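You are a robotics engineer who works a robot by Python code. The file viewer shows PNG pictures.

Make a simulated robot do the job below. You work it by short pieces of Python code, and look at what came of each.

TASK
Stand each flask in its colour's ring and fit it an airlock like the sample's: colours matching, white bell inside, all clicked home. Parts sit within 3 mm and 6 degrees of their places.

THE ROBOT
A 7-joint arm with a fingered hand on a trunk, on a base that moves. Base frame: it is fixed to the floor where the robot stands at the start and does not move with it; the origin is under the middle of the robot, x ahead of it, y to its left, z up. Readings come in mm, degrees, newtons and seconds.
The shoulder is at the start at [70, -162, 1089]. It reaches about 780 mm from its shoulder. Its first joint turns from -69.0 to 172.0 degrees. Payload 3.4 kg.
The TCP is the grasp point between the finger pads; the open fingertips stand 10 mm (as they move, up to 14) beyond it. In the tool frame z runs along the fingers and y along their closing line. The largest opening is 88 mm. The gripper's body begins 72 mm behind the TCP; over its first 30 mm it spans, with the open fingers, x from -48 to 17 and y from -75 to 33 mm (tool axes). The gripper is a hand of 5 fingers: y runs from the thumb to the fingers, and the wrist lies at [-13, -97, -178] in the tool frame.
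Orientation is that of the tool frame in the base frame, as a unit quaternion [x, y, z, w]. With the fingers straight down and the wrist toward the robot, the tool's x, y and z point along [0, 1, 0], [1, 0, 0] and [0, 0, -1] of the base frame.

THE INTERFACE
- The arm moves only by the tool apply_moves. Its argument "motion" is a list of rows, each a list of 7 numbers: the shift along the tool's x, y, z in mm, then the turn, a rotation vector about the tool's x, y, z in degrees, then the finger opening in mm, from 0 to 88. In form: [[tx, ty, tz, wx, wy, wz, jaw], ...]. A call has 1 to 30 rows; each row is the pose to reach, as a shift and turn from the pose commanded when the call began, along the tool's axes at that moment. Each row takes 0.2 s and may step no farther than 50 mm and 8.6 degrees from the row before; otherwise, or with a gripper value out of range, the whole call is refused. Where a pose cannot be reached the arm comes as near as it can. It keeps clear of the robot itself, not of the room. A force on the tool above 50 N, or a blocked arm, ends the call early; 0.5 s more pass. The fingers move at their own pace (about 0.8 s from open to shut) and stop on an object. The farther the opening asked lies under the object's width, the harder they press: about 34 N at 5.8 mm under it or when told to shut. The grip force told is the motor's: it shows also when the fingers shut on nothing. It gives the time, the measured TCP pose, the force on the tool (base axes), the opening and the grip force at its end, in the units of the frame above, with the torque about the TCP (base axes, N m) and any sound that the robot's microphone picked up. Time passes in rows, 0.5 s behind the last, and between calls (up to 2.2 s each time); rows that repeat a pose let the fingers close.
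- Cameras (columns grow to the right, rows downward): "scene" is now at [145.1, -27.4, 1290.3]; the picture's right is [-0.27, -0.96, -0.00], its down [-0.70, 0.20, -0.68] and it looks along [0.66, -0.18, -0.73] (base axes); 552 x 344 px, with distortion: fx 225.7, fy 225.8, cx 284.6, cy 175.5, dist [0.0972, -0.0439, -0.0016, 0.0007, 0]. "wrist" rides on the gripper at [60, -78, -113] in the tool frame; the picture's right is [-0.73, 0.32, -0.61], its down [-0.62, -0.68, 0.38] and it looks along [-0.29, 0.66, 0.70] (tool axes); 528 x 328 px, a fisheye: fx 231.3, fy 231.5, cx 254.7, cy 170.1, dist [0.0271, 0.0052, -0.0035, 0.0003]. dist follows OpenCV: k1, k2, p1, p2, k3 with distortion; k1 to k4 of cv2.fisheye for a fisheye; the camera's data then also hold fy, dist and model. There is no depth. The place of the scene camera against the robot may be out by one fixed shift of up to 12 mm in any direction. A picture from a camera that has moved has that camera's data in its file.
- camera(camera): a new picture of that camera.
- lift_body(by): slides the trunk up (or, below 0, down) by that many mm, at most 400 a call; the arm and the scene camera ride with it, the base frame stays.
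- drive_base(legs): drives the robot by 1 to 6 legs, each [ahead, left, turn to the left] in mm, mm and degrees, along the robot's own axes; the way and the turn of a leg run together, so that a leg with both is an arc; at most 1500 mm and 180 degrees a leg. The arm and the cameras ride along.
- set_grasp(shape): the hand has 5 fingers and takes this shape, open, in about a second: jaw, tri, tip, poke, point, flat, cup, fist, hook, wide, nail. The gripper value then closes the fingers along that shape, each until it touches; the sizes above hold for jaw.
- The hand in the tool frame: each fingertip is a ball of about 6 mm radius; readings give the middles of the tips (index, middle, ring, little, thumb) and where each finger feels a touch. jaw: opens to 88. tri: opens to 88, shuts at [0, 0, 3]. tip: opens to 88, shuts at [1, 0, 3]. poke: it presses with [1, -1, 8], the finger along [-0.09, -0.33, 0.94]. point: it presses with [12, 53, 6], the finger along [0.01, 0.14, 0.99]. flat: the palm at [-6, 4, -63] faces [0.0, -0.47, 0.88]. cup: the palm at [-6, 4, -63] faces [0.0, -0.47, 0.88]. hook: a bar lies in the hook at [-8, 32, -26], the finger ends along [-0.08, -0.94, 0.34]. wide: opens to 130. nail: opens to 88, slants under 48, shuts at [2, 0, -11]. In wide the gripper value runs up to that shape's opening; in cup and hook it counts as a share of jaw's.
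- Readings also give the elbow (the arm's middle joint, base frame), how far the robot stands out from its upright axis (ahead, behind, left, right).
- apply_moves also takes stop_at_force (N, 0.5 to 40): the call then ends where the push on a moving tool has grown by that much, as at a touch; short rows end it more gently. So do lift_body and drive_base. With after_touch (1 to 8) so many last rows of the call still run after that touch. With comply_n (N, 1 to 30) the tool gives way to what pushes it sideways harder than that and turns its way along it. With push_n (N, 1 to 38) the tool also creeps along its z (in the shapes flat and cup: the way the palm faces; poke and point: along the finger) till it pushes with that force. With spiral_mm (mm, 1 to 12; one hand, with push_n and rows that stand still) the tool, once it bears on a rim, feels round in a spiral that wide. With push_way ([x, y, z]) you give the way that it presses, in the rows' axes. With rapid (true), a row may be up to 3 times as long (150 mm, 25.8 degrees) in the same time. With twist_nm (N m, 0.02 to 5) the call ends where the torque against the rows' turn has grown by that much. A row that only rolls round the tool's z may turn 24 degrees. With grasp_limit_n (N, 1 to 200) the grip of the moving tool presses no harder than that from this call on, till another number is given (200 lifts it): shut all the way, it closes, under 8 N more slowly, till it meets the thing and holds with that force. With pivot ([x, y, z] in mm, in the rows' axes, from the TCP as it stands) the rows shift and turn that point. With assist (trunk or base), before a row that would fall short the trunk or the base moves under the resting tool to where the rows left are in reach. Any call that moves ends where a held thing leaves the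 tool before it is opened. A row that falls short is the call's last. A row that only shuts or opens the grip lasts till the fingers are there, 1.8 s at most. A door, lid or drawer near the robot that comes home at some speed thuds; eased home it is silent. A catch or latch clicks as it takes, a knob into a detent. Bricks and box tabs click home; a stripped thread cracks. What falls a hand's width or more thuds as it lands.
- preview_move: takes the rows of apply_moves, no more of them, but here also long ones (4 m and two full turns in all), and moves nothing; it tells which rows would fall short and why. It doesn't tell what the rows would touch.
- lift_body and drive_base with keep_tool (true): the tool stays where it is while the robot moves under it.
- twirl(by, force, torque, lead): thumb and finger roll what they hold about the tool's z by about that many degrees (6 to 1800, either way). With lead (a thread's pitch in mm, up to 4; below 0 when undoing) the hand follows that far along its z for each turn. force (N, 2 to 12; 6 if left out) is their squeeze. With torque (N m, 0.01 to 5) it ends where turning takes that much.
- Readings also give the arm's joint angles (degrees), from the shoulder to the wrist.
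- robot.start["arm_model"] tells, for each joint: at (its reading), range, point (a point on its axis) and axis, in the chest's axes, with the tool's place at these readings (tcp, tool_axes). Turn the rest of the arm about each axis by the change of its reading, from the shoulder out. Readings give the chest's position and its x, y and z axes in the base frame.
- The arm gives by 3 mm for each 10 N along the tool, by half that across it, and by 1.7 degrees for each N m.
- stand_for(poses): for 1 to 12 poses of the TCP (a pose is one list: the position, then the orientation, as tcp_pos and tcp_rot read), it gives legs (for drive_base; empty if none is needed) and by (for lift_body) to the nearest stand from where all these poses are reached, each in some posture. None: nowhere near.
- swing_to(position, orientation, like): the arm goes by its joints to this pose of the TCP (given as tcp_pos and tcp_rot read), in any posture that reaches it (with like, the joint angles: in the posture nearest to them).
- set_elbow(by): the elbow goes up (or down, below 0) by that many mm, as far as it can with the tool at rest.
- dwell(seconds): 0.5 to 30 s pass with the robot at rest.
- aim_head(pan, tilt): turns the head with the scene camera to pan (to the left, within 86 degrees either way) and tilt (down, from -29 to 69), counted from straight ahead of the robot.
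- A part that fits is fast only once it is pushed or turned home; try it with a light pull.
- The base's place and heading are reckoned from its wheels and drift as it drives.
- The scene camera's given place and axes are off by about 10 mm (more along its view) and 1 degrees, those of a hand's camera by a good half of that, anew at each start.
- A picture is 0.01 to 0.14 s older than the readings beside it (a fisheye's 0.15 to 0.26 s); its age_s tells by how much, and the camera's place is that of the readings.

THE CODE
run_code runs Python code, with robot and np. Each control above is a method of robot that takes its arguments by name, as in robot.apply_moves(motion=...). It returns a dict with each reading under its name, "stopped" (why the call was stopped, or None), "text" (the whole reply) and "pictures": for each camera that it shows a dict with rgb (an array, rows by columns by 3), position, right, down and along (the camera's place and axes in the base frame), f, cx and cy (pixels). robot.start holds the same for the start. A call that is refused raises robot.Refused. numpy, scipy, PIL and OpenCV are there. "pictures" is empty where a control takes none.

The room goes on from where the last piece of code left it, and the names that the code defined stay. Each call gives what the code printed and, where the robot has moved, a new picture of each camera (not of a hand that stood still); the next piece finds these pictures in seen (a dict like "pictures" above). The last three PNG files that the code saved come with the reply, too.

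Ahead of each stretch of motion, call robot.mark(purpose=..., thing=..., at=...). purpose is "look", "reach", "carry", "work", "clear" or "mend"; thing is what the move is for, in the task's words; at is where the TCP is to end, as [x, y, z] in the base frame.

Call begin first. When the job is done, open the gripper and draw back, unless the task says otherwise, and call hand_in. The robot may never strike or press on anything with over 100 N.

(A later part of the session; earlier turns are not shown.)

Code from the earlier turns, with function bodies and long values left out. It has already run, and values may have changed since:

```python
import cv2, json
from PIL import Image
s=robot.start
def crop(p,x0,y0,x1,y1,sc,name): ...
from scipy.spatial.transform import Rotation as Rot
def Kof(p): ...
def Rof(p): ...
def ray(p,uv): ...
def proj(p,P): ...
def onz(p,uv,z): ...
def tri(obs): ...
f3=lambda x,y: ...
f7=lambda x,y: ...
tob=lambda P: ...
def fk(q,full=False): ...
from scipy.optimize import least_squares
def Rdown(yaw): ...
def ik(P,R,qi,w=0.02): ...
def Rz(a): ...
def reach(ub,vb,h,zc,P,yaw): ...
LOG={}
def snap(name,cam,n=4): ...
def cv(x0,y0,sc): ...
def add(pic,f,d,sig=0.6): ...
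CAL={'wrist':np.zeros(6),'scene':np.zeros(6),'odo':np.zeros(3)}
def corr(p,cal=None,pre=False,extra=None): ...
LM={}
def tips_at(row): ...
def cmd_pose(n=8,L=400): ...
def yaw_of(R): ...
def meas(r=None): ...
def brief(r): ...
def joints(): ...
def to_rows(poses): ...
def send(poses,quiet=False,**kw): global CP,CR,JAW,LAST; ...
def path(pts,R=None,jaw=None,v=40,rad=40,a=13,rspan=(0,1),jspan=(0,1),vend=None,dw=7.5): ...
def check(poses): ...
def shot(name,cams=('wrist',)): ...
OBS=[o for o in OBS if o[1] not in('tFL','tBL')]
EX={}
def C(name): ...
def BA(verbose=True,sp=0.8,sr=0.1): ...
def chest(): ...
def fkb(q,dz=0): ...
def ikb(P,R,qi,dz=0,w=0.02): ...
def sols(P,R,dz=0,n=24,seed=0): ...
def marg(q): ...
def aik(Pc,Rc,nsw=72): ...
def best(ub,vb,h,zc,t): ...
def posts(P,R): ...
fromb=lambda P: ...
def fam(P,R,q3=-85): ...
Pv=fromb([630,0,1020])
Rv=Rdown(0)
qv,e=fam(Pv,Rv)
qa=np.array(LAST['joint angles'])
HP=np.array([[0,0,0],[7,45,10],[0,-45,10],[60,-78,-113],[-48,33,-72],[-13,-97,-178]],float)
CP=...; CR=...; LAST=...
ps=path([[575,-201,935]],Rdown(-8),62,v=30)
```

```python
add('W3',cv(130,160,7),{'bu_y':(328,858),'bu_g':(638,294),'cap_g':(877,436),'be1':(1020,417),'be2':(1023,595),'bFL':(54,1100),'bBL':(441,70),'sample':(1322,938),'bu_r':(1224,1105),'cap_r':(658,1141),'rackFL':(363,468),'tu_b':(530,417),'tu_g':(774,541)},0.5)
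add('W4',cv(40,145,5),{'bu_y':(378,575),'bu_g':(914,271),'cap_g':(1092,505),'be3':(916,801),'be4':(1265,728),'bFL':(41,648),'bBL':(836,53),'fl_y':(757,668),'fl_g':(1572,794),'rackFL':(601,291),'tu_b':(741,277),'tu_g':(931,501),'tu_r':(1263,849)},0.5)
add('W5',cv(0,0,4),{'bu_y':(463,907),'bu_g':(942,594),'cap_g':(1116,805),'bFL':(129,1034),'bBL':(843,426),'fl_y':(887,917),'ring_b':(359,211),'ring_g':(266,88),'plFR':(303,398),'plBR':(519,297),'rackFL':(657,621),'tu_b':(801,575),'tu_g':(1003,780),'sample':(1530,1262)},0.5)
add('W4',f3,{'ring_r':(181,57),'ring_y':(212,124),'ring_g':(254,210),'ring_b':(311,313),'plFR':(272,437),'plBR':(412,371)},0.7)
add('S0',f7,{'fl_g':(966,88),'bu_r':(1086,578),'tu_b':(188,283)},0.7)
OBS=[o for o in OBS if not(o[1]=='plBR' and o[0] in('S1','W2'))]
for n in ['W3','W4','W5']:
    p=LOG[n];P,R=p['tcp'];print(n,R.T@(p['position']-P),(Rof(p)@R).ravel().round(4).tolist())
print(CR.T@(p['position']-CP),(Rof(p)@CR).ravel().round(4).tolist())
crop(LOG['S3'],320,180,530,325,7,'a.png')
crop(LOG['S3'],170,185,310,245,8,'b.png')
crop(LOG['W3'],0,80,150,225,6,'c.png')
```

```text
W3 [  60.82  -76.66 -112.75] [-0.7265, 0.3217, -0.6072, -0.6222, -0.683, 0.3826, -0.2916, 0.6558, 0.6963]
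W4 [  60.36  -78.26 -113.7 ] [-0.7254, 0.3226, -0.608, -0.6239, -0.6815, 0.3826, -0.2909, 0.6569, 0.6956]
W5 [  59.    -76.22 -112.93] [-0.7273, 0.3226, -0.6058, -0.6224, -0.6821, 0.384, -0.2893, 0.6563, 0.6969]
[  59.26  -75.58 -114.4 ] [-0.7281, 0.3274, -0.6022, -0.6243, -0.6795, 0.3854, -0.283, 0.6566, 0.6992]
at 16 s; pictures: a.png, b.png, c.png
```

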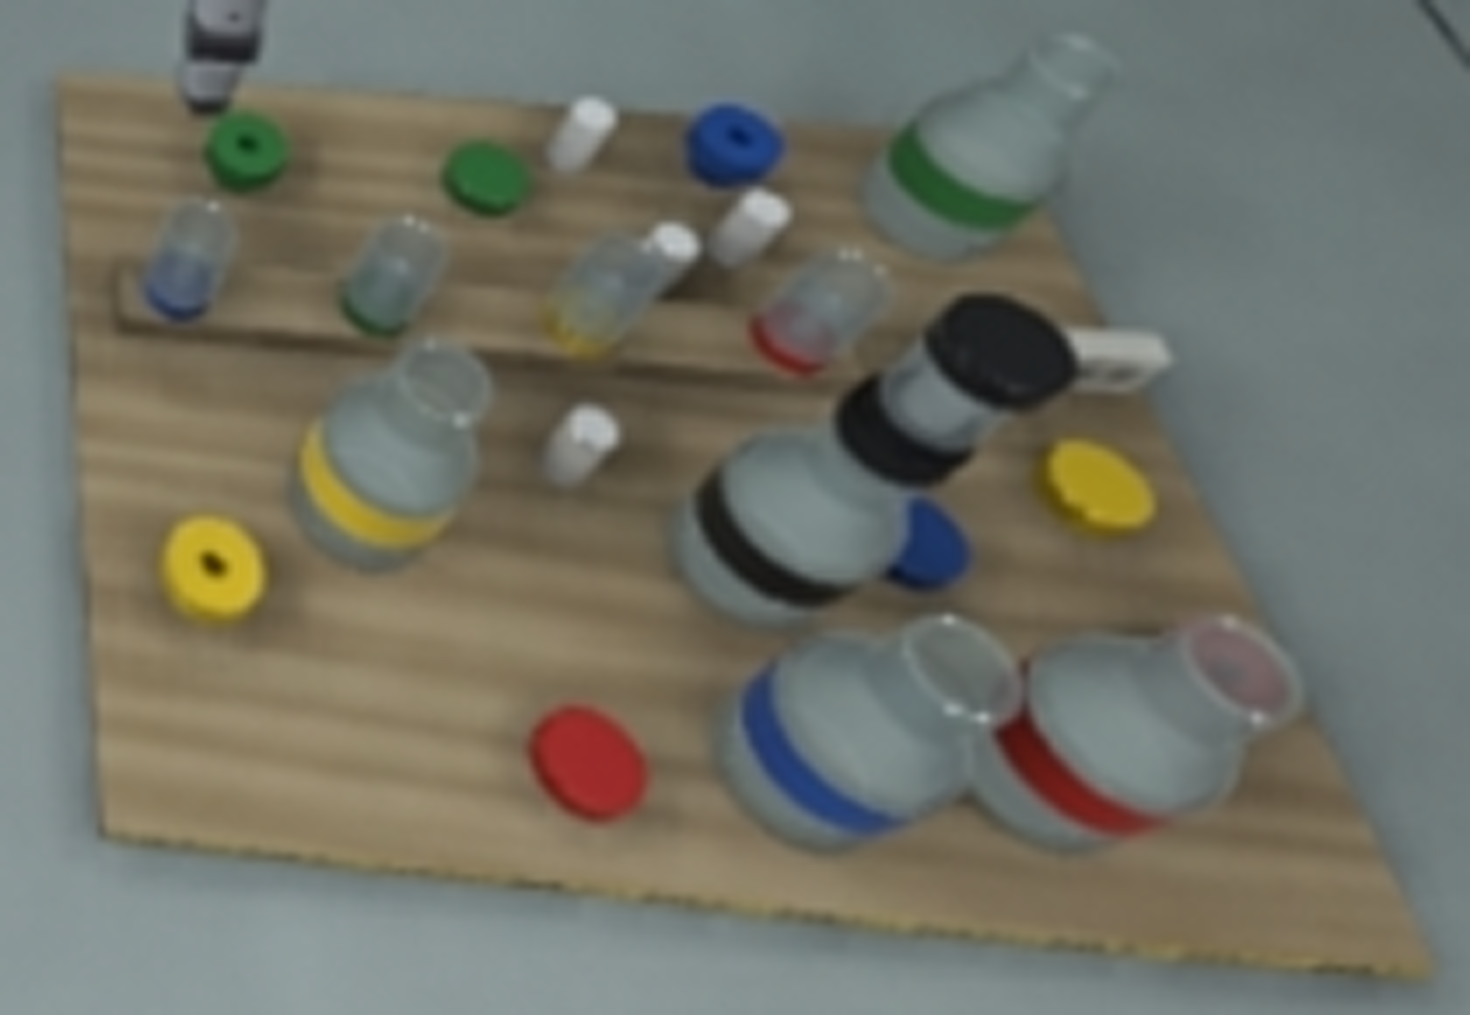

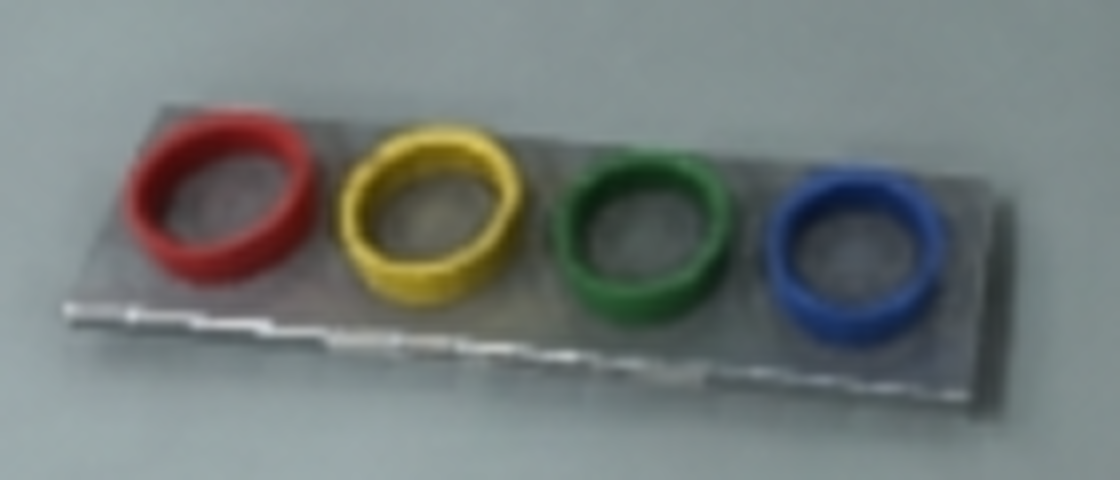

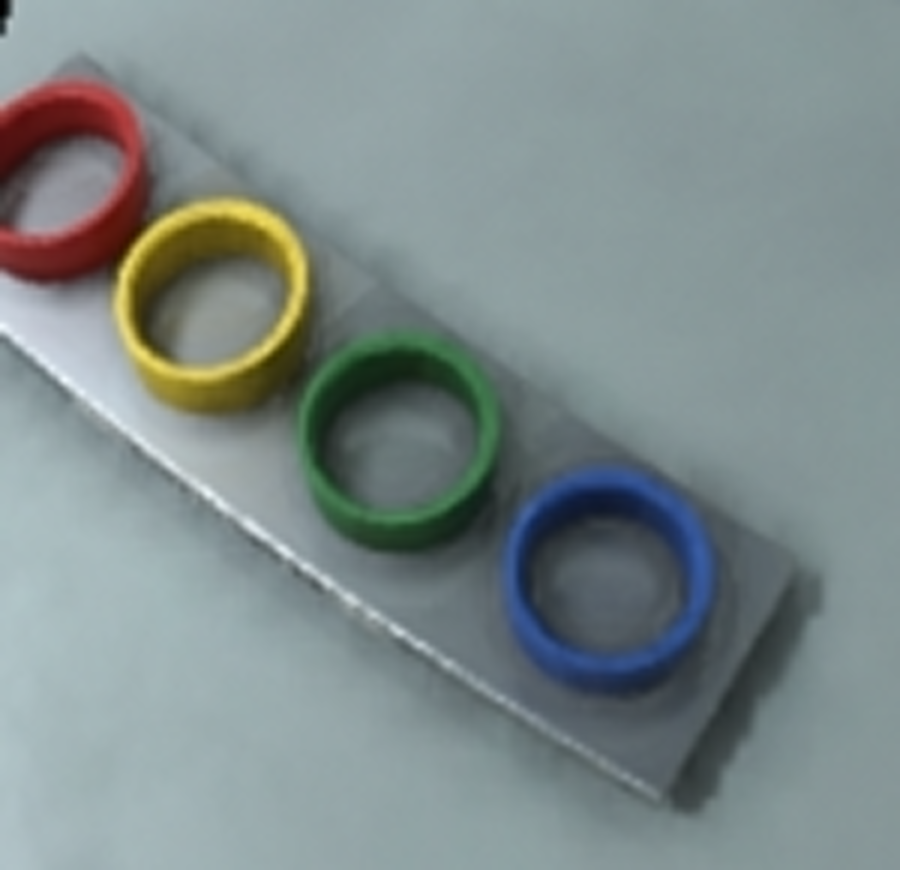

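```python
add('S3',cv(320,180,7),{'bu_y':(213,564),'bu_g':(248,144),'cap_g':(488,174),'be1':(593,117),'be2':(673,243),'be3':(594,428),'be4':(766,209),'bu_b':(739,137),'bFL':(104,833),'bBL':(56,72),'bFR':(1432,969),'sample':(1006,347),'cap_r':(591,760),'cap_y':(1101,484),'fl_y':(447,382),'fl_b':(962,670),'fl_r':(1239,671),'fl_g':(1077,66),'tu_b':(203,226),'tu_g':(411,243),'tu_r':(853,277)},0.5)
add('S0',f7,{'bFR':(1268,808),'cap_y':(1000,462),'cap_b':(833,513)},0.7)
add('S3',cv(320,180,7),{'cap_b':(919,538)},1)
add('S3',cv(170,185,8),{'ring_r':(222,181),'ring_y':(432,198),'ring_g':(645,222),'ring_b':(858,241),'plFL':(66,308),'plFR':(968,395)},0.5)
add('W3',cv(0,80,6),{'ring_y':(213,289),'ring_g':(400,430),'ring_b':(610,570),'plFR':(661,798),'plBR':(797,556)},0.6)
EP={'S0':0,'W0':0,'S1':1,'W1':1,'S2':1,'W2':1}
rel=[(meas(s),LOG['W0'])]+[(LOG[n]['tcp'],LOG[n]) for n in['W2','W3','W4','W5']]
def setmount(rel):
    global Mp,MR
    Mp=np.mean([R.T@(p['position']-P) for (P,R),p in rel],0);MR=Rot.from_matrix([Rof(p)@R for (P,R),p in rel]).mean().as_matrix()
setmount(rel);print(Mp)
CAL['odo']=np.zeros(6)
def corr(p,cal=None,ep=None,extra=None):
    cal=cal or CAL
    c=cal[p['cam']];R=Rof(p);pos=np.array(p['position'],float)+R.T@c[:3]
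    R=Rot.from_rotvec(np.radians(c[3:6])).as_matrix()@R
    if extra is not None:
        pos=pos+extra[:3];R=R@Rot.from_rotvec(np.radians(extra[3:6])).as_matrix().T
    if ep is not None:
        o=cal['odo'][3:6] if ep==1 else cal['odo'][3:6]+cal['odo'][:3]
        Q=Rz(o[2]);pos=Q@pos+[o[0],o[1],0];R=R@Q.T
    q=dict(p);q.update(position=pos,right=R[0],down=R[1],along=R[2]);return q
def C(name): return corr(LOG[name],ep=EP.get(name),extra=EX.get(name))
def toolcam(name=None,cal=None):
    p=dict(LOG[name or 'W5']);p.update(position=Mp,right=MR[0],down=MR[1],along=MR[2]);return corr(p,cal)
TIPO=[(LOG['W5']['tips'][0],cv(0,0,4)(1073,690)),(LOG['W5']['tips'][1],cv(0,0,4)(1133,737)),(LOG['W3']['tips'][0],cv(130,160,7)(975,62)),(LOG['W3']['tips'][1],cv(130,160,7)(1076,146)),(LOG['W2']['tips'][0],f3(807,510)),(LOG['W2']['tips'][1],f3(851,544))]
for a,b in TIPO: print(a,proj(toolcam(),a)-b)
def BA(verbose=True,sp=0.7,sr=0.1,tipw=1.5):
    cnt={}
    for o in OBS: cnt[o[1]]=cnt.get(o[1],0)+1
    names=sorted(k for k,v in cnt.items() if v>1)
    obs=[o for o in OBS if o[1] in names]
    X0=np.array([tri([(C(o[0]),o[2]) for o in obs if o[1]==n])[0] for n in names])
    pics=sorted({o[0] for o in obs});m=len(pics);n0=18
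    x0=np.r_[CAL['wrist'],CAL['scene'],CAL['odo'],np.zeros(6*m),X0.ravel()]
    grp={pn:([names.index(o[1]) for o in obs if o[0]==pn],np.array([o[2] for o in obs if o[0]==pn]),np.array([o[3] for o in obs if o[0]==pn])) for pn in pics}
    def f(x):
        cal={'wrist':x[:6],'scene':x[6:12],'odo':x[12:18]};E=x[n0:n0+6*m].reshape(-1,6);X=x[n0+6*m:].reshape(-1,3);res=[]
        for j,pn in enumerate(pics):
            i,uv,sg=grp[pn];res.append(((proj(corr(LOG[pn],cal,EP.get(pn),E[j]),X[i])-uv)/sg[:,None]).ravel())
        res+= [x[:3]/3.5,x[3:6]/0.4,x[6:9]/8,x[9:12]/0.7,x[12:18]/[4,4,.3,2,2,.3],(E/[sp,sp,sp,sr,sr,sr]).ravel()]
        res.append(((proj(toolcam(cal=cal),[a for a,b in TIPO])-[b for a,b in TIPO])/tipw).ravel())
        return np.concatenate(res)
    r=least_squares(f,x0,loss='soft_l1',f_scale=2)
    CAL.update(wrist=r.x[:6],scene=r.x[6:12],odo=r.x[12:18])
    for j,pn in enumerate(pics): EX[pn]=r.x[n0+6*j:n0+6+6*j]
    sd=np.sqrt(np.diag(np.linalg.inv(r.jac.T@r.jac)))
    for n,X in zip(names,r.x[n0+6*m:].reshape(-1,3)): LM[n]=X
    print(CAL,'sd',sd[:12],'rms',np.sqrt(np.mean(r.fun**2)))
    if verbose:
        for i,n in enumerate(names): print(n,LM[n].round(1),sd[n0+6*m+3*i:][:3].round(1),tob(LM[n]).round(0),' '.join('%s:%.1f'%(o[0],np.linalg.norm(proj(C(o[0]),LM[n])-o[2])) for o in obs if o[1]==n))
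BA(False,tipw=100);print(LM['fl_y'],LM['ring_b'])
BA();print(EX)
for a,b in TIPO: print(a,proj(toolcam(),a)-b)
```

```text
[  60.52  -76.8  -113.28]
[ 7.3 37.3  2.9] [-4.35  0.24]
[-6.6 36.2  3.1] [-6.81  0.87]
[ 7.5 40.   3.4] [-4.9   1.55]
[-6.8 40.9  2.6] [-5.04 -0.17]
[ 6.7 39.7  5.4] [-5.73  2.27]
[-6.8 40.9  2.6] [-5.09 -0.74]
{'wrist': array([-2.41,  1.59, -2.39, -0.51,  0.07, -0.4 ]), 'scene': array([ 4.67, -0.42, -2.65, -0.  ,  0.46,  0.17]), 'odo': array([ 2.11,  4.17,  0.05,  0.74, -1.46,  0.01])} sd [2.67 2.43 2.87 0.18 0.18 0.21 2.8  3.56 3.23 0.24 0.22 0.2 ] rms 0.5034466609243912
[ 574.96 -201.14  886.92] [732.94  46.88 801.05]
{'wrist': array([-5.36,  0.17, -0.82, -0.48,  0.11, -0.3 ]), 'scene': array([ 2.54,  0.01, -0.34,  0.06,  0.5 ,  0.24]), 'odo': array([ 2.4 ,  3.83,  0.05,  0.44, -1.37,  0.02])} sd [0.76 0.75 2.35 0.18 0.18 0.19 2.3  2.52 2.6  0.24 0.22 0.2 ] rms 0.519220750732041
bBL [ 819.6 -152.6  766.6] [2.7 1.8 3. ] [830.  82. 767.] S0:0.4 S1:0.4 W1:0.4 S2:0.5 W3:0.3 W4:0.0 W5:0.5 S3:0.2
bFL [483.2 -56.1 766.6] [1.8 1.4 2.4] [480.  81. 767.] S0:0.3 W0:0.6 S1:0.3 S2:0.2 W3:0.3 W4:0.1 W5:0.1 S3:0.3
bFR [ 360.1 -484.1  772.8] [2.3 5.5 6.3] [ 481. -364.  773.] S3:0.0 S0:0.1
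be1 [ 719.5 -372.5  808.9] [2.8 3.3 3.7] [ 795. -157.  809.] S0:0.2 S1:0.1 W1:0.4 S2:0.2 W3:0.2 S3:0.3
be2 [ 652.4 -371.2  806.2] [2.5 3.4 3.9] [ 730. -174.  806.] S2:0.4 S0:0.1 W3:0.4 S3:0.2
be3 [ 579.  -290.4  807.3] [1.9 2.2 3.2] [ 637. -117.  807.] S0:0.3 S1:0.1 S2:0.2 W4:0.3 S3:0.1
be4 [ 659.5 -417.8  808.7] [2.4 3.3 3.5] [ 750. -217.  809.] S2:0.0 S0:0.8 W2:0.3 W4:0.5 S3:0.1
bu_b [ 700.2 -435.3  801.3] [3.9 5.  5. ] [ 794. -222.  801.] S2:0.1 S0:0.2 S3:0.2
bu_g [ 741.2 -216.   797.5] [2.2 1.7 2.7] [772.  -0. 797.] S0:0.1 S1:0.3 W1:0.3 S2:0.2 W2:0.6 W3:0.2 W4:0.2 W5:0.2 S3:0.1
bu_r [ 455.9 -467.4  798.2] [2.3 3.9 4.3] [ 568. -321.  798.] W3:0.1 S0:0.2
bu_y [ 557.1 -123.3  797.2] [1.7 1.3 2.2] [569.  37. 797.] S0:0.2 W0:0.1 S1:0.2 S2:0.2 W2:0.1 W3:0.2 W4:0.0 W5:0.1 S3:0.1
cap_b [ 522.9 -402.   785.1] [4.2 5.8 7.3] [ 614. -240.  785.] S0:0.1 S3:0.1
cap_g [ 713.4 -327.   782. ] [2.6 2.6 3.6] [ 776. -115.  782.] S0:0.2 S1:0.3 S2:0.3 W3:0.5 W4:0.2 W5:0.2 S3:0.0
cap_r [ 471.7 -234.8  782.2] [1.8 2.1 3.2] [519. -94. 782.] S0:0.3 W0:1.3 S1:0.2 S2:0.3 W3:0.7 S3:0.1
cap_y [ 529.  -483.3  788.6] [3.1 5.8 6.4] [ 643. -316.  789.] S3:0.1 S0:0.3
fl_b [ 456.4 -305.6  889.1] [2.1 3.1 3.8] [ 524. -166.  889.] S0:0.2 W0:1.2 S3:0.3
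fl_g [ 658.9 -509.5  890.7] [3.  4.8 3.9] [ 775. -305.  891.] W4:0.3 S0:0.6 S3:0.1
fl_r [ 441.  -388.6  888.3] [2.2 3.8 4.2] [ 532. -250.  888.] S0:0.6 W0:1.8 S3:0.1
fl_y [ 576.2 -198.8  884.7] [1.6 1.4 2.2] [609. -30. 885.] S0:0.1 S1:0.4 S2:0.1 W2:0.2 W4:0.2 W5:0.2 S3:0.3
plBR [766.8 -11.7 773.5] [2.8 1.8 3.3] [740. 203. 774.] W5:0.1 W4:0.4 W3:0.4
plFL [782.5 358.9 772.2] [3.7 2.6 3.7] [651. 563. 772.] W2:0.2 S1:0.1 W1:0.7 W0:0.7 S3:0.2
plFR [672.3  16.3 775.2] [2.  1.5 2.4] [641. 203. 775.] W2:0.2 S1:0.2 W0:2.3 W5:0.3 W4:0.7 S3:0.3 W3:0.2
rackFL [ 671.8 -131.4  783. ] [2.1 1.4 2.9] [682.  61. 783.] S2:0.9 S0:0.4 W3:0.3 W4:0.6 W5:0.1
ring_b [733.9  49.3 798.3] [2.2 1.6 2.4] [691. 252. 798.] S0:0.4 W0:1.2 S1:0.3 W2:0.3 W5:0.2 W4:0.3 S3:0.0 W3:0.1
ring_g [759.5 130.9 798.9] [2.4 1.8 2.5] [693. 338. 799.] S0:0.2 W0:1.7 S1:0.1 W2:0.1 W5:0.2 W4:0.2 S3:0.2 W3:0.4
ring_r [813.8 295.8 796.4] [3.3 2.3 3.1] [699. 511. 796.] W0:0.3 S1:0.2 W1:0.6 W2:0.1 W4:0.1 S3:0.2
ring_y [787.3 213.8 797.5] [2.8 2.  3. ] [696. 425. 798.] W0:1.3 S1:0.3 W1:0.4 W2:0.1 W4:0.5 S3:0.1 W3:0.3
sample [ 529.8 -335.   954.7] [1.7 2.2 2.2] [ 602. -174.  955.] S0:0.5 W2:1.0 W3:0.5 W5:1.6 S3:0.7
tu_b [ 678.3 -159.2  837.2] [2.2 1.5 2.9] [696.  37. 837.] W3:1.2 W4:0.5 W5:0.5 S0:1.2 S3:0.5
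tu_g [ 654.6 -241.5  837.3] [2.2 2.  3.3] [696. -49. 837.] W3:0.4 W4:0.4 W5:0.3 S3:0.5
tu_r [ 605.5 -399.3  845. ] [3.2 7.6 8.1] [ 693. -214.  845.] W4:0.2 S3:0.4
{'S0': array([-0.11,  0.07,  0.02, -0.05,  0.04,  0.02]), 'S1': array([-0.05, -0.03, -0.  ,  0.02, -0.  , -0.02]), 'S2': array([ 0.01, -0.11, -0.11,  0.03, -0.  ,  0.01]), 'W0': array([ 0.18,  0.03, -0.23,  0.07, -0.03, -0.01]), 'W1': array([-0.12, -0.23, -0.06, -0.01,  0.03, -0.07]), 'W2': array([ 0.14,  0.11, -0.2 ,  0.01,  0.05,  0.09]), 'S3': array([ 0.17,  0.05,  0.09,  0.01, -0.02, -0.  ]), 'W3': array([-0.15,  0.34,  0.57, -0.  ,  0.04,  0.02]), 'W4': array([ 0.95, -0.03, -0.25,  0.  , -0.07,  0.02]), 'W5': array([-1.09, -0.2 ,  0.2 , -0.02, -0.02, -0.06])}
[ 7.3 37.3  2.9] [ 0.96 -0.6 ]
[-6.6 36.2  3.1] [-1.68  0.05]
[ 7.5 40.   3.4] [0.36 0.74]
[-6.8 40.9  2.6] [ 0.01 -0.94]
[ 6.7 39.7  5.4] [-0.52  1.47]
[-6.8 40.9  2.6] [-0.04 -1.51]
at 16 s; pictures: none, as the robot has not moved
```

```python
from scipy.ndimage import map_coordinates,gaussian_filter
def circ(X,r,n=72,ax=None,th=None):
    th=np.linspace(0,2*np.pi,n,endpoint=False) if th is None else th
    if ax is None: e1,e2=np.array([1.,0,0]),np.array([0,1.,0])
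    else:
        ax=np.array(ax,float);ax/=np.linalg.norm(ax);e1=np.array([1.,0,0])-ax*ax[0];e1/=np.linalg.norm(e1);e2=np.cross(ax,e1)
    return np.array(X,float)+r*(np.outer(np.cos(th),e1)+np.outer(np.sin(th),e2))
def view(p,circles=(),box=None,sc=None,name='a.png',pts=(),margin=14,both=True,gam=1.0,ret=False,size=800):
    uv=[proj(p,c) for c in circles]
    if box is None:
        A=np.vstack(uv);box=[int(A[:,0].min()-margin),int(A[:,1].min()-margin),int(A[:,0].max()+margin),int(A[:,1].max()+margin)]
    H,W=p['rgb'].shape[:2];box=[max(box[0],0),max(box[1],0),min(box[2],W),min(box[3],H)]
    sc=sc or max(2,int(size/max(box[2]-box[0],box[3]-box[1])))
    im=cv2.resize(p['rgb'][box[1]:box[3],box[0]:box[2]],None,fx=sc,fy=sc,interpolation=cv2.INTER_CUBIC)
    if gam!=1: im=(255*(im/255.)**gam).astype(np.uint8)
    ov=im.copy();T=lambda u:((np.array(u)-box[:2]+.5)*sc-.5)
    for u in uv:
        for q in T(u): cv2.circle(ov,tuple(np.round(q*4).astype(int).tolist()),5,(255,0,255),-1,cv2.LINE_AA,2)
    for u in pts: cv2.circle(ov,tuple(np.round(T(u)*4).astype(int).tolist()),7,(0,255,255),-1,cv2.LINE_AA,2)
    out=np.hstack([im,ov]) if both else ov
    if ret: return out
    Image.fromarray(out).save(name);print(name,'box',box,'sc',sc)
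def flask(X,d=None):
    X=np.array(X,float);z=np.array([0,0,1.])
    return [circ(X,16.5),circ(X-22*z,16.5),circ(X-58*z,29),circ(X-76*z,29),circ(X-118*z,28.5)]
view(C('W5'),flask(LM['fl_y']),name='a.png')
view(C('W2'),flask(LM['fl_y'])+flask([*LM['sample'][:2],LM['fl_y'][2]]),name='b.png')
X=LM['ring_b'];view(C('W2'),[circ(X,35),circ(X,30),circ(X-[0,0,23],35)],name='c.png')
```

```text
a.png box [139, 195, 252, 283] sc 7
b.png box [255, 253, 391, 328] sc 5
c.png box [133, 123, 208, 198] sc 10
at 16 s; pictures: a.png, b.png, c.png
```

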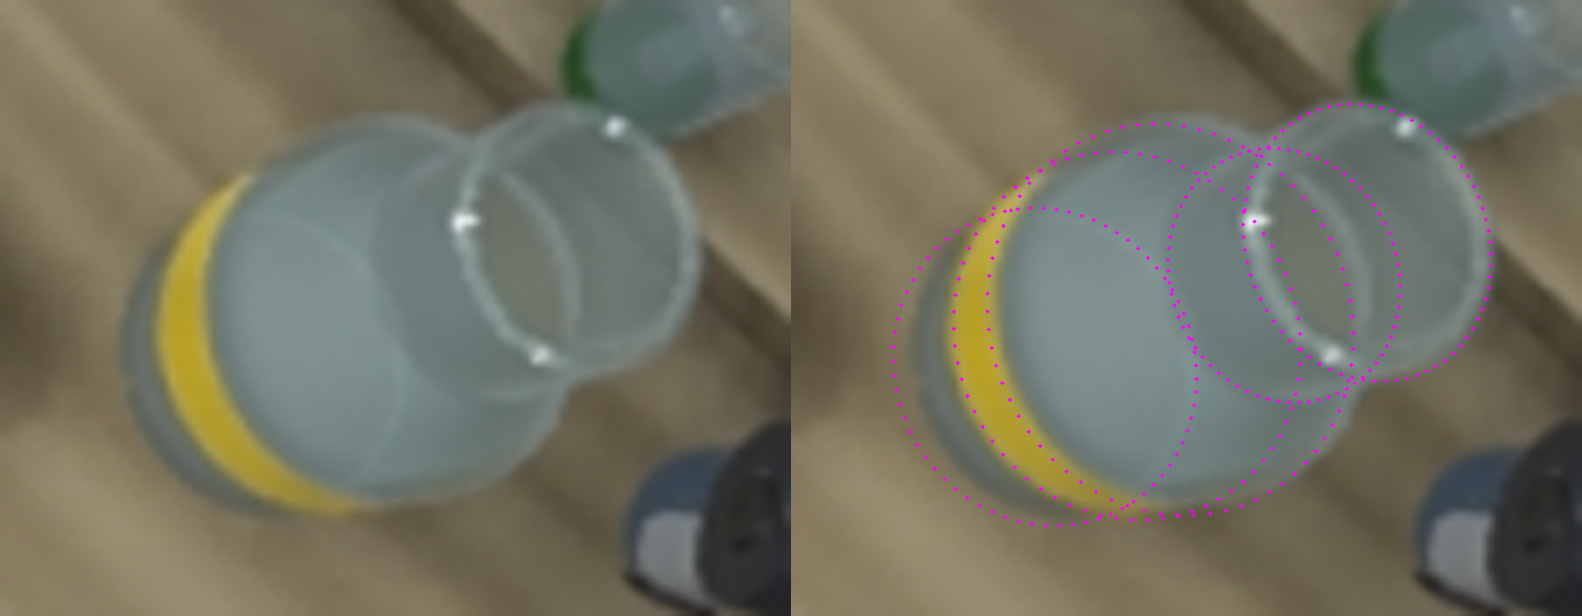

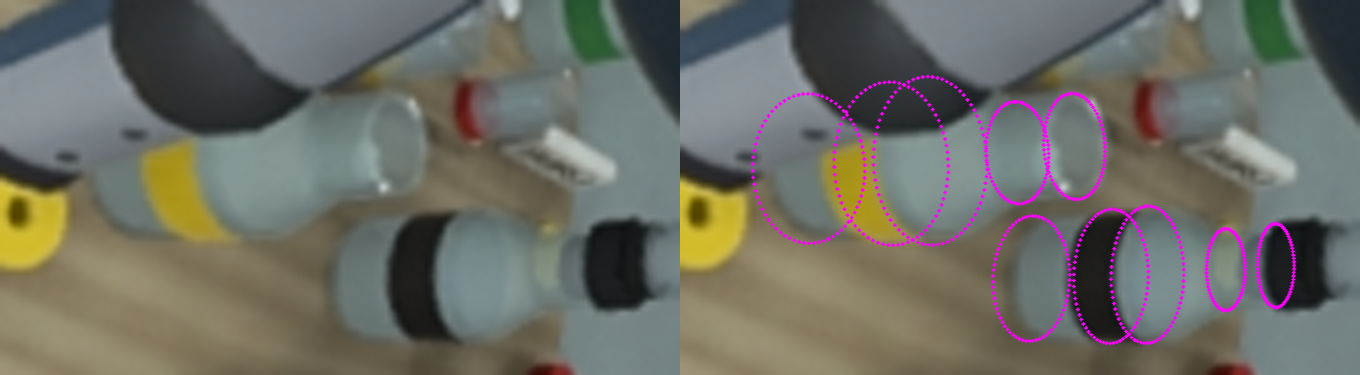

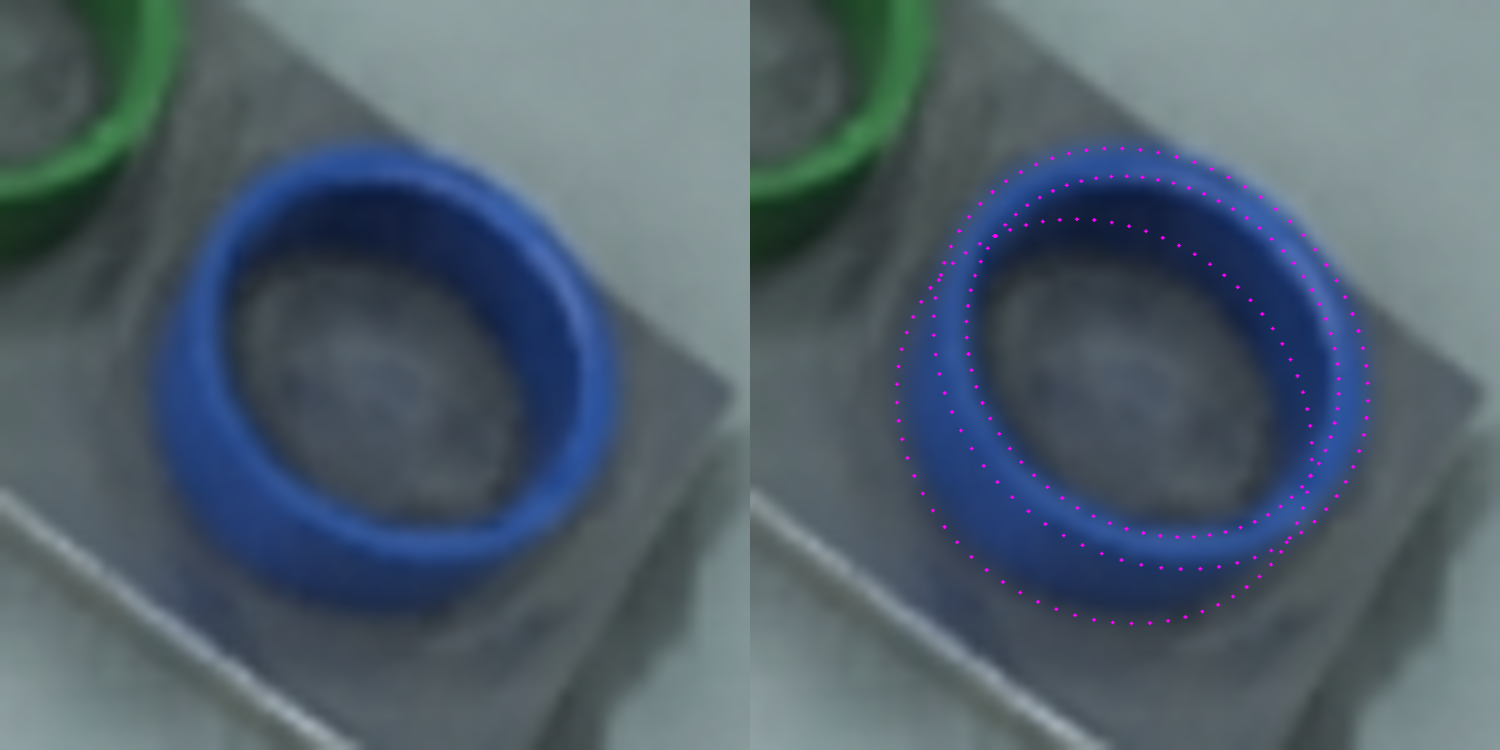

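```python
G=np.array([575.8,-199.5,876.5])
ps=path([G+[0,0,25],G],Rdown(-8),52,v=22,a=9,rad=10,vend=6)
if check(ps):
    send(ps,stop_at_force=None) if False else send(ps)
    joints();shot('6')
    p=C('W6');P,R=LOG['W6']['tcp']
    view(p,flask(LM['fl_y'])[:2],name='a.png',margin=50,pts=proj(toolcam(),LOG['W6']['tips'][[0,1,4]]))
    crop(LOG['W6'],0,0,400,328,4,'c.png')
```

```text
6 rows: every row is in reach
t 17.9 stop None | P [ 576.2 -199.7  876.4] err [ 0.4 -0.2 -0.1] yaw -7.9 tilt [-0.06  0.25] F [0.4, -0.5, 0.7] M [-0.03, -0.06, 0.02] gap 52.6 grip 0.1
    {"joints allow a turn about the tool's z of": [40.0, -20.0]}
   q [69.9, 91.1, -111.6, 127.7, 14.3, -44.8, 87.7] elbow [284.2, -346.8, 1211.2] chest [204.8, 120.0, 1229.9] base [165.1, 117.5, 4.0] tips [[6.8, 31.5, 3.0], [-6.4, 31.4, 4.4], [-22.0, -6.3, -46.0], [-31.3, -7.6, -51.8], [0.2, -32.8, 3.1]]
a.png box [179, 136, 339, 293] sc 5
at 18 s; pictures: scene, wrist, a.png, c.png
```

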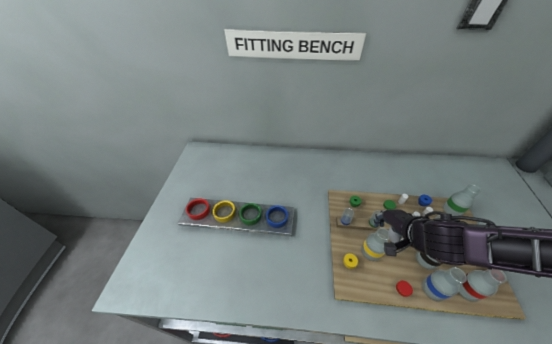

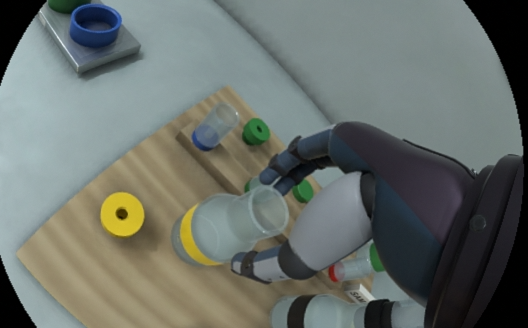

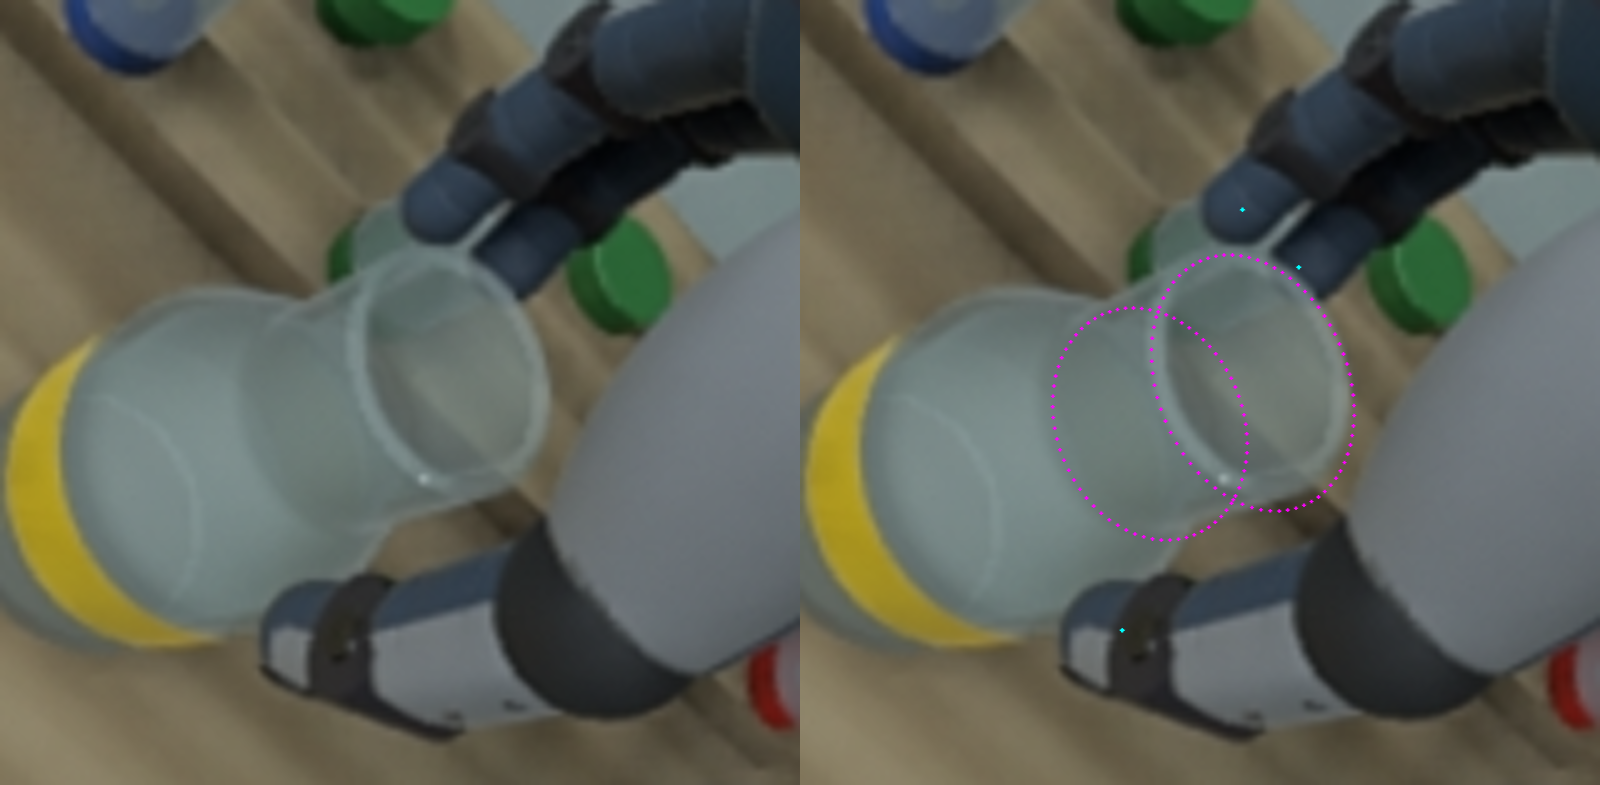

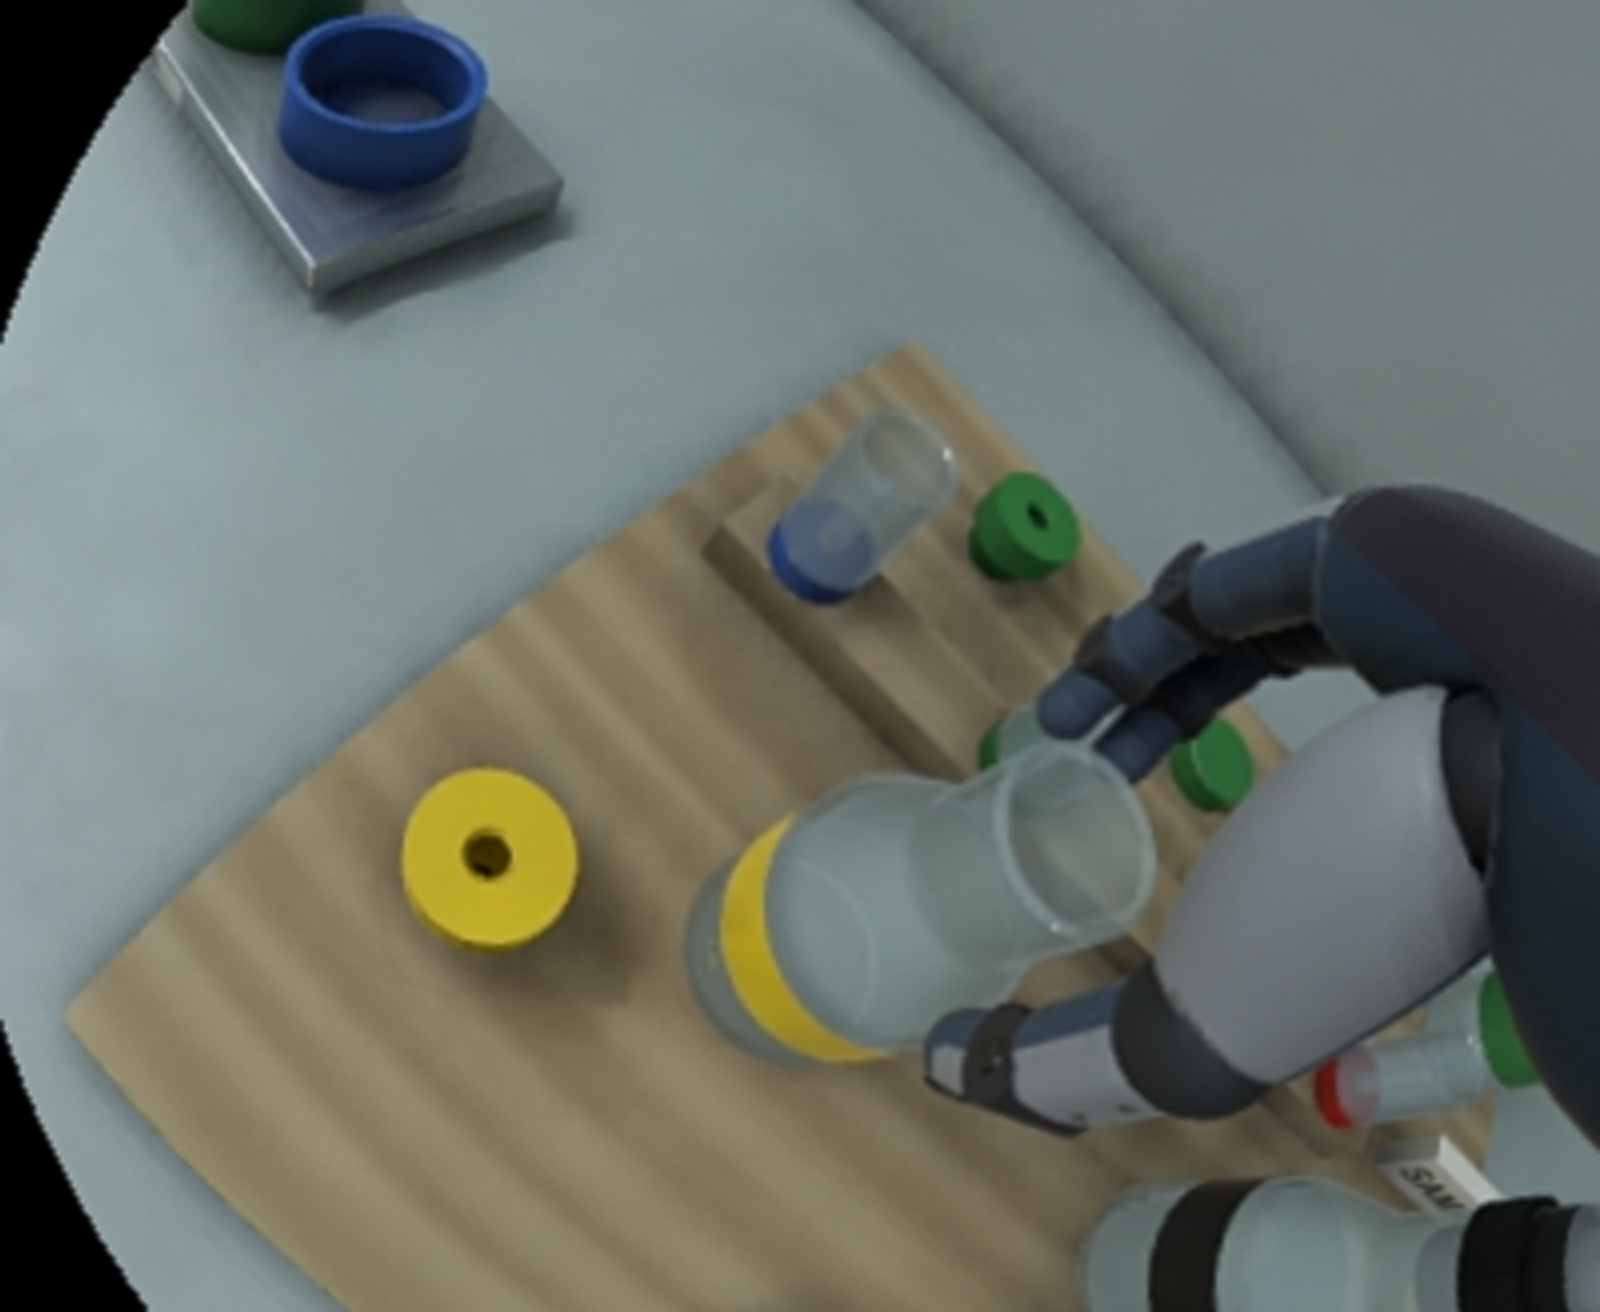

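```python
ZU=np.array([0,0,1.])
def frame(ax):
    ax=np.array(ax,float)/np.linalg.norm(ax);e1=np.array([1.,0,0])-ax*ax[0];e1/=np.linalg.norm(e1);return e1,np.cross(ax,e1),ax
def mpts(X,ax,r,dz,th):
    e1,e2,a=frame(ax);return np.array(X)+dz*a+r*(np.outer(np.cos(th),e1)+np.outer(np.sin(th),e2))
def arcs(p,X,ax,cur,n=48):
    """cur: (r,dz,side,kind); side all/near/far with optional margin"""
    r,dz,side,kind=cur[:4];th=np.linspace(0,2*np.pi,n,endpoint=False);P=mpts(X,ax,r,dz,th);e1,e2,a=frame(ax)
    nrm=np.outer(np.cos(th),e1)+np.outer(np.sin(th),e2);v=p['position']-P;v=v-np.outer(v@a,a);c=(nrm*v).sum(1)/np.maximum(np.linalg.norm(v,axis=1),1e-6)
    mg=cur[4] if len(cur)>4 else 0.05
    return th[c>mg] if side=='near' else th[c<-mg] if side=='far' else th
def edges(p,X,ax,model,win,excl=None,n=48):
    im=p['rgb'].astype(float);out=[];s_=np.arange(-win-2,win+2.01,.25);H,W=im.shape[:2]
    for ci,cur in enumerate(model):
        th=arcs(p,X,ax,cur,n)
        if len(th)<2: continue
        u=proj(p,mpts(X,ax,cur[0],cur[1],th));t=proj(p,mpts(X,ax,cur[0],cur[1],th+.01))-u;t/=np.linalg.norm(t,axis=1)[:,None]
        N=np.c_[t[:,1],-t[:,0]];cen=proj(p,np.array(X)+cur[1]*frame(ax)[2]);N*=np.sign(((u-cen)*N).sum(1))[:,None]
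        pr=0
        for k in(-.6,0,.6):
            q=u[:,None]+N[:,None]*s_[None,:,None]+k*t[:,None]
            pr=pr+np.stack([map_coordinates(im[...,c],[q[...,1],q[...,0]],order=3,mode='nearest') for c in range(3)],-1)/3
        kind=cur[3]
        from scipy.ndimage import gaussian_filter1d as g1
        if kind=='ridge': sc=-g1(pr.mean(-1),3.5,axis=1,order=2)*16
        elif kind=='step': sc=np.linalg.norm(g1(pr,2,axis=1,order=1),axis=-1)*4
        elif kind=='dark': sc=g1(pr.mean(-1),2,axis=1,order=1)*4
        elif kind=='light': sc=-g1(pr.mean(-1),2,axis=1,order=1)*4
        else:
            ch={'y':[.5,.5,-1],'b':[-.6,-.4,1],'r':[1,-.5,-.5],'g':[-.6,1,-.4]}[kind[0]];sg=-1 if kind[1]=='i' else 1
            d=g1(pr,2,axis=1,order=1)*4;sc=np.where(sg*(d@ch)>0,np.linalg.norm(d,axis=-1),0)
        w=sc*np.exp(-.5*(s_/(win*.9))**2)*(abs(s_)<=win)
        for i in range(len(th)):
            j=w[i].argmax()
            while 0<j<len(s_)-1 and (sc[i,j+1]>sc[i,j] or sc[i,j-1]>sc[i,j]): j+=1 if sc[i,j+1]>sc[i,j-1] else -1
            if not(0<j<len(s_)-1) or abs(s_[j])>win or sc[i,j]<(1.5 if kind=='ridge' else 4): continue
            den=sc[i,j-1]-2*sc[i,j]+sc[i,j+1];o=s_[j]+(.125*(sc[i,j-1]-sc[i,j+1])/den if den<0 else 0);uv=u[i]+N[i]*o
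            if not(2<uv[0]<W-3 and 2<uv[1]<H-3): continue
            if excl is not None and excl(uv): continue
            out.append((ci,th[i],uv,N[i],sc[i,j]))
    return out
def eres(p,X,ax,model,E):
    r=[]
    for ci,cur in enumerate(model):
        e=[x for x in E if x[0]==ci]
        if e: r.append(((proj(p,mpts(X,ax,cur[0],cur[1],np.array([x[1] for x in e]))).reshape(-1,2)-[x[2] for x in e])*[x[3] for x in e]).sum(1))
    return np.concatenate(r) if r else np.zeros(0)
def fit(ps,X,model,ax=ZU,free='xy',wins=(3,2,1.3,1),excl=None,shape=(),name=None,verbose=True,tsig=None):
    """free: letters x y z t ; shape: list of (curve, 0 radius/1 height)"""
    if isinstance(ps,dict): ps=[ps]
    X=np.array(X,float);model=[list(m) for m in model];ax=np.array(ax,float);ax0=ax.copy()
    idx=[i for i,c in enumerate('xyz') if c in free];tl='t' in free
    for win in wins:
        Es=[edges(p,X,ax,model,win,excl) for p in ps]
        def un(v):
            X2=X.copy();X2[idx]+=v[:len(idx)];k=len(idx);a2=ax.copy()
            if tl: e1,e2,a=frame(ax);a2=a+np.radians(v[k])*e1+np.radians(v[k+1])*e2;a2/=np.linalg.norm(a2);k+=2
            m2=[list(m) for m in model]
            for j,(cis,w) in enumerate(shape):
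                for ci in np.atleast_1d(cis): m2[ci][w]+=v[k+j]
            return X2,a2,m2
        def f(v):
            X2,a2,m2=un(v);return np.concatenate([eres(p,X2,a2,m2,E) for p,E in zip(ps,Es)]+[v*0.01]+([np.degrees(a2-ax0)*0.3/tsig] if tsig else []))
        r=least_squares(f,np.zeros(len(idx)+2*tl+len(shape)),loss='cauchy',f_scale=max(.25,win/5))
        X,ax,model=un(r.x)
    res=np.concatenate([eres(p,X,ax,model,E) for p,E in zip(ps,Es)])
    sd=np.sqrt(np.diag(np.linalg.inv(r.jac.T@r.jac)))*.4
    if verbose: print('fit',X,'tilt',np.degrees(ax[:2]) if tl else '','n',len(res),'med %.2f'%np.median(abs(res)),'sd',sd,[(round(m[0],2),round(m[1],2)) for m in model] if shape else '')
    if name:
        ims=[view(p,[mpts(X,ax,m[0],m[1],arcs(p,X,ax,m,60)) for m in model if len(arcs(p,X,ax,m,60))>1],pts=[e[2] for e in E],ret=True,both=len(ps)==1,size=700 if len(ps)<3 else 500,margin=10) for p,E in zip(ps,Es)]
        h=max(i.shape[0] for i in ims);Image.fromarray(np.hstack([np.pad(i,((0,h-i.shape[0]),(0,4),(0,0))) for i in ims])).save(name)
    return X,ax,model
def FL(c): return [(15.5,0,'all','ridge'),(28.5,-55,'near',c+'o',.25),(28.5,-75,'near',c+'i',.25)]
for n in['W4','W5','W6']:
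    X,_,_=fit(C(n),LM['fl_y'],FL('y')[:1],free='xyz',name='a.png' if n=='W6' else None);print(proj(C(n),X))
    X,_,_=fit(C(n),LM['fl_y'],FL('y')[:1],free='xy')
X,_,m=fit([C(n) for n in['W2','W4','W5','W6']],LM['fl_y'],FL('y'),free='xyz',shape=[(0,0),((1,2),0),(1,1),(2,1)],name='b.png')
```

```text
fit [ 578.1  -201.45  876.27] tilt  n 48 med 0.15 sd [0.42 0.7  1.87] 
[190.7  277.74]
fit [ 576.49 -198.01  884.66] tilt  n 48 med 0.33 sd [0.19 0.16] 
fit [ 578.32 -200.38  880.82] tilt  n 48 med 0.18 sd [0.5  0.47 1.03] 
[221.53 228.37]
fit [ 576.53 -198.47  884.66] tilt  n 48 med 0.32 sd [0.16 0.14] 
fit [ 579.63 -199.34  881.98] tilt  n 44 med 0.18 sd [0.41 0.38 0.55] 
[269.25 208.4 ]
fit [ 577.57 -197.91  884.66] tilt  n 44 med 0.43 sd [0.15 0.15] 
fit [ 576.59 -198.18  885.19] tilt  n 296 med 0.21 sd [0.11 0.14 0.21 0.07 0.21 0.54 0.68] [(np.float64(15.04), 0), (np.float64(27.45), np.float64(-59.03)), (np.float64(27.45), np.float64(-83.31))]
at 18 s; pictures: a.png, b.png
```

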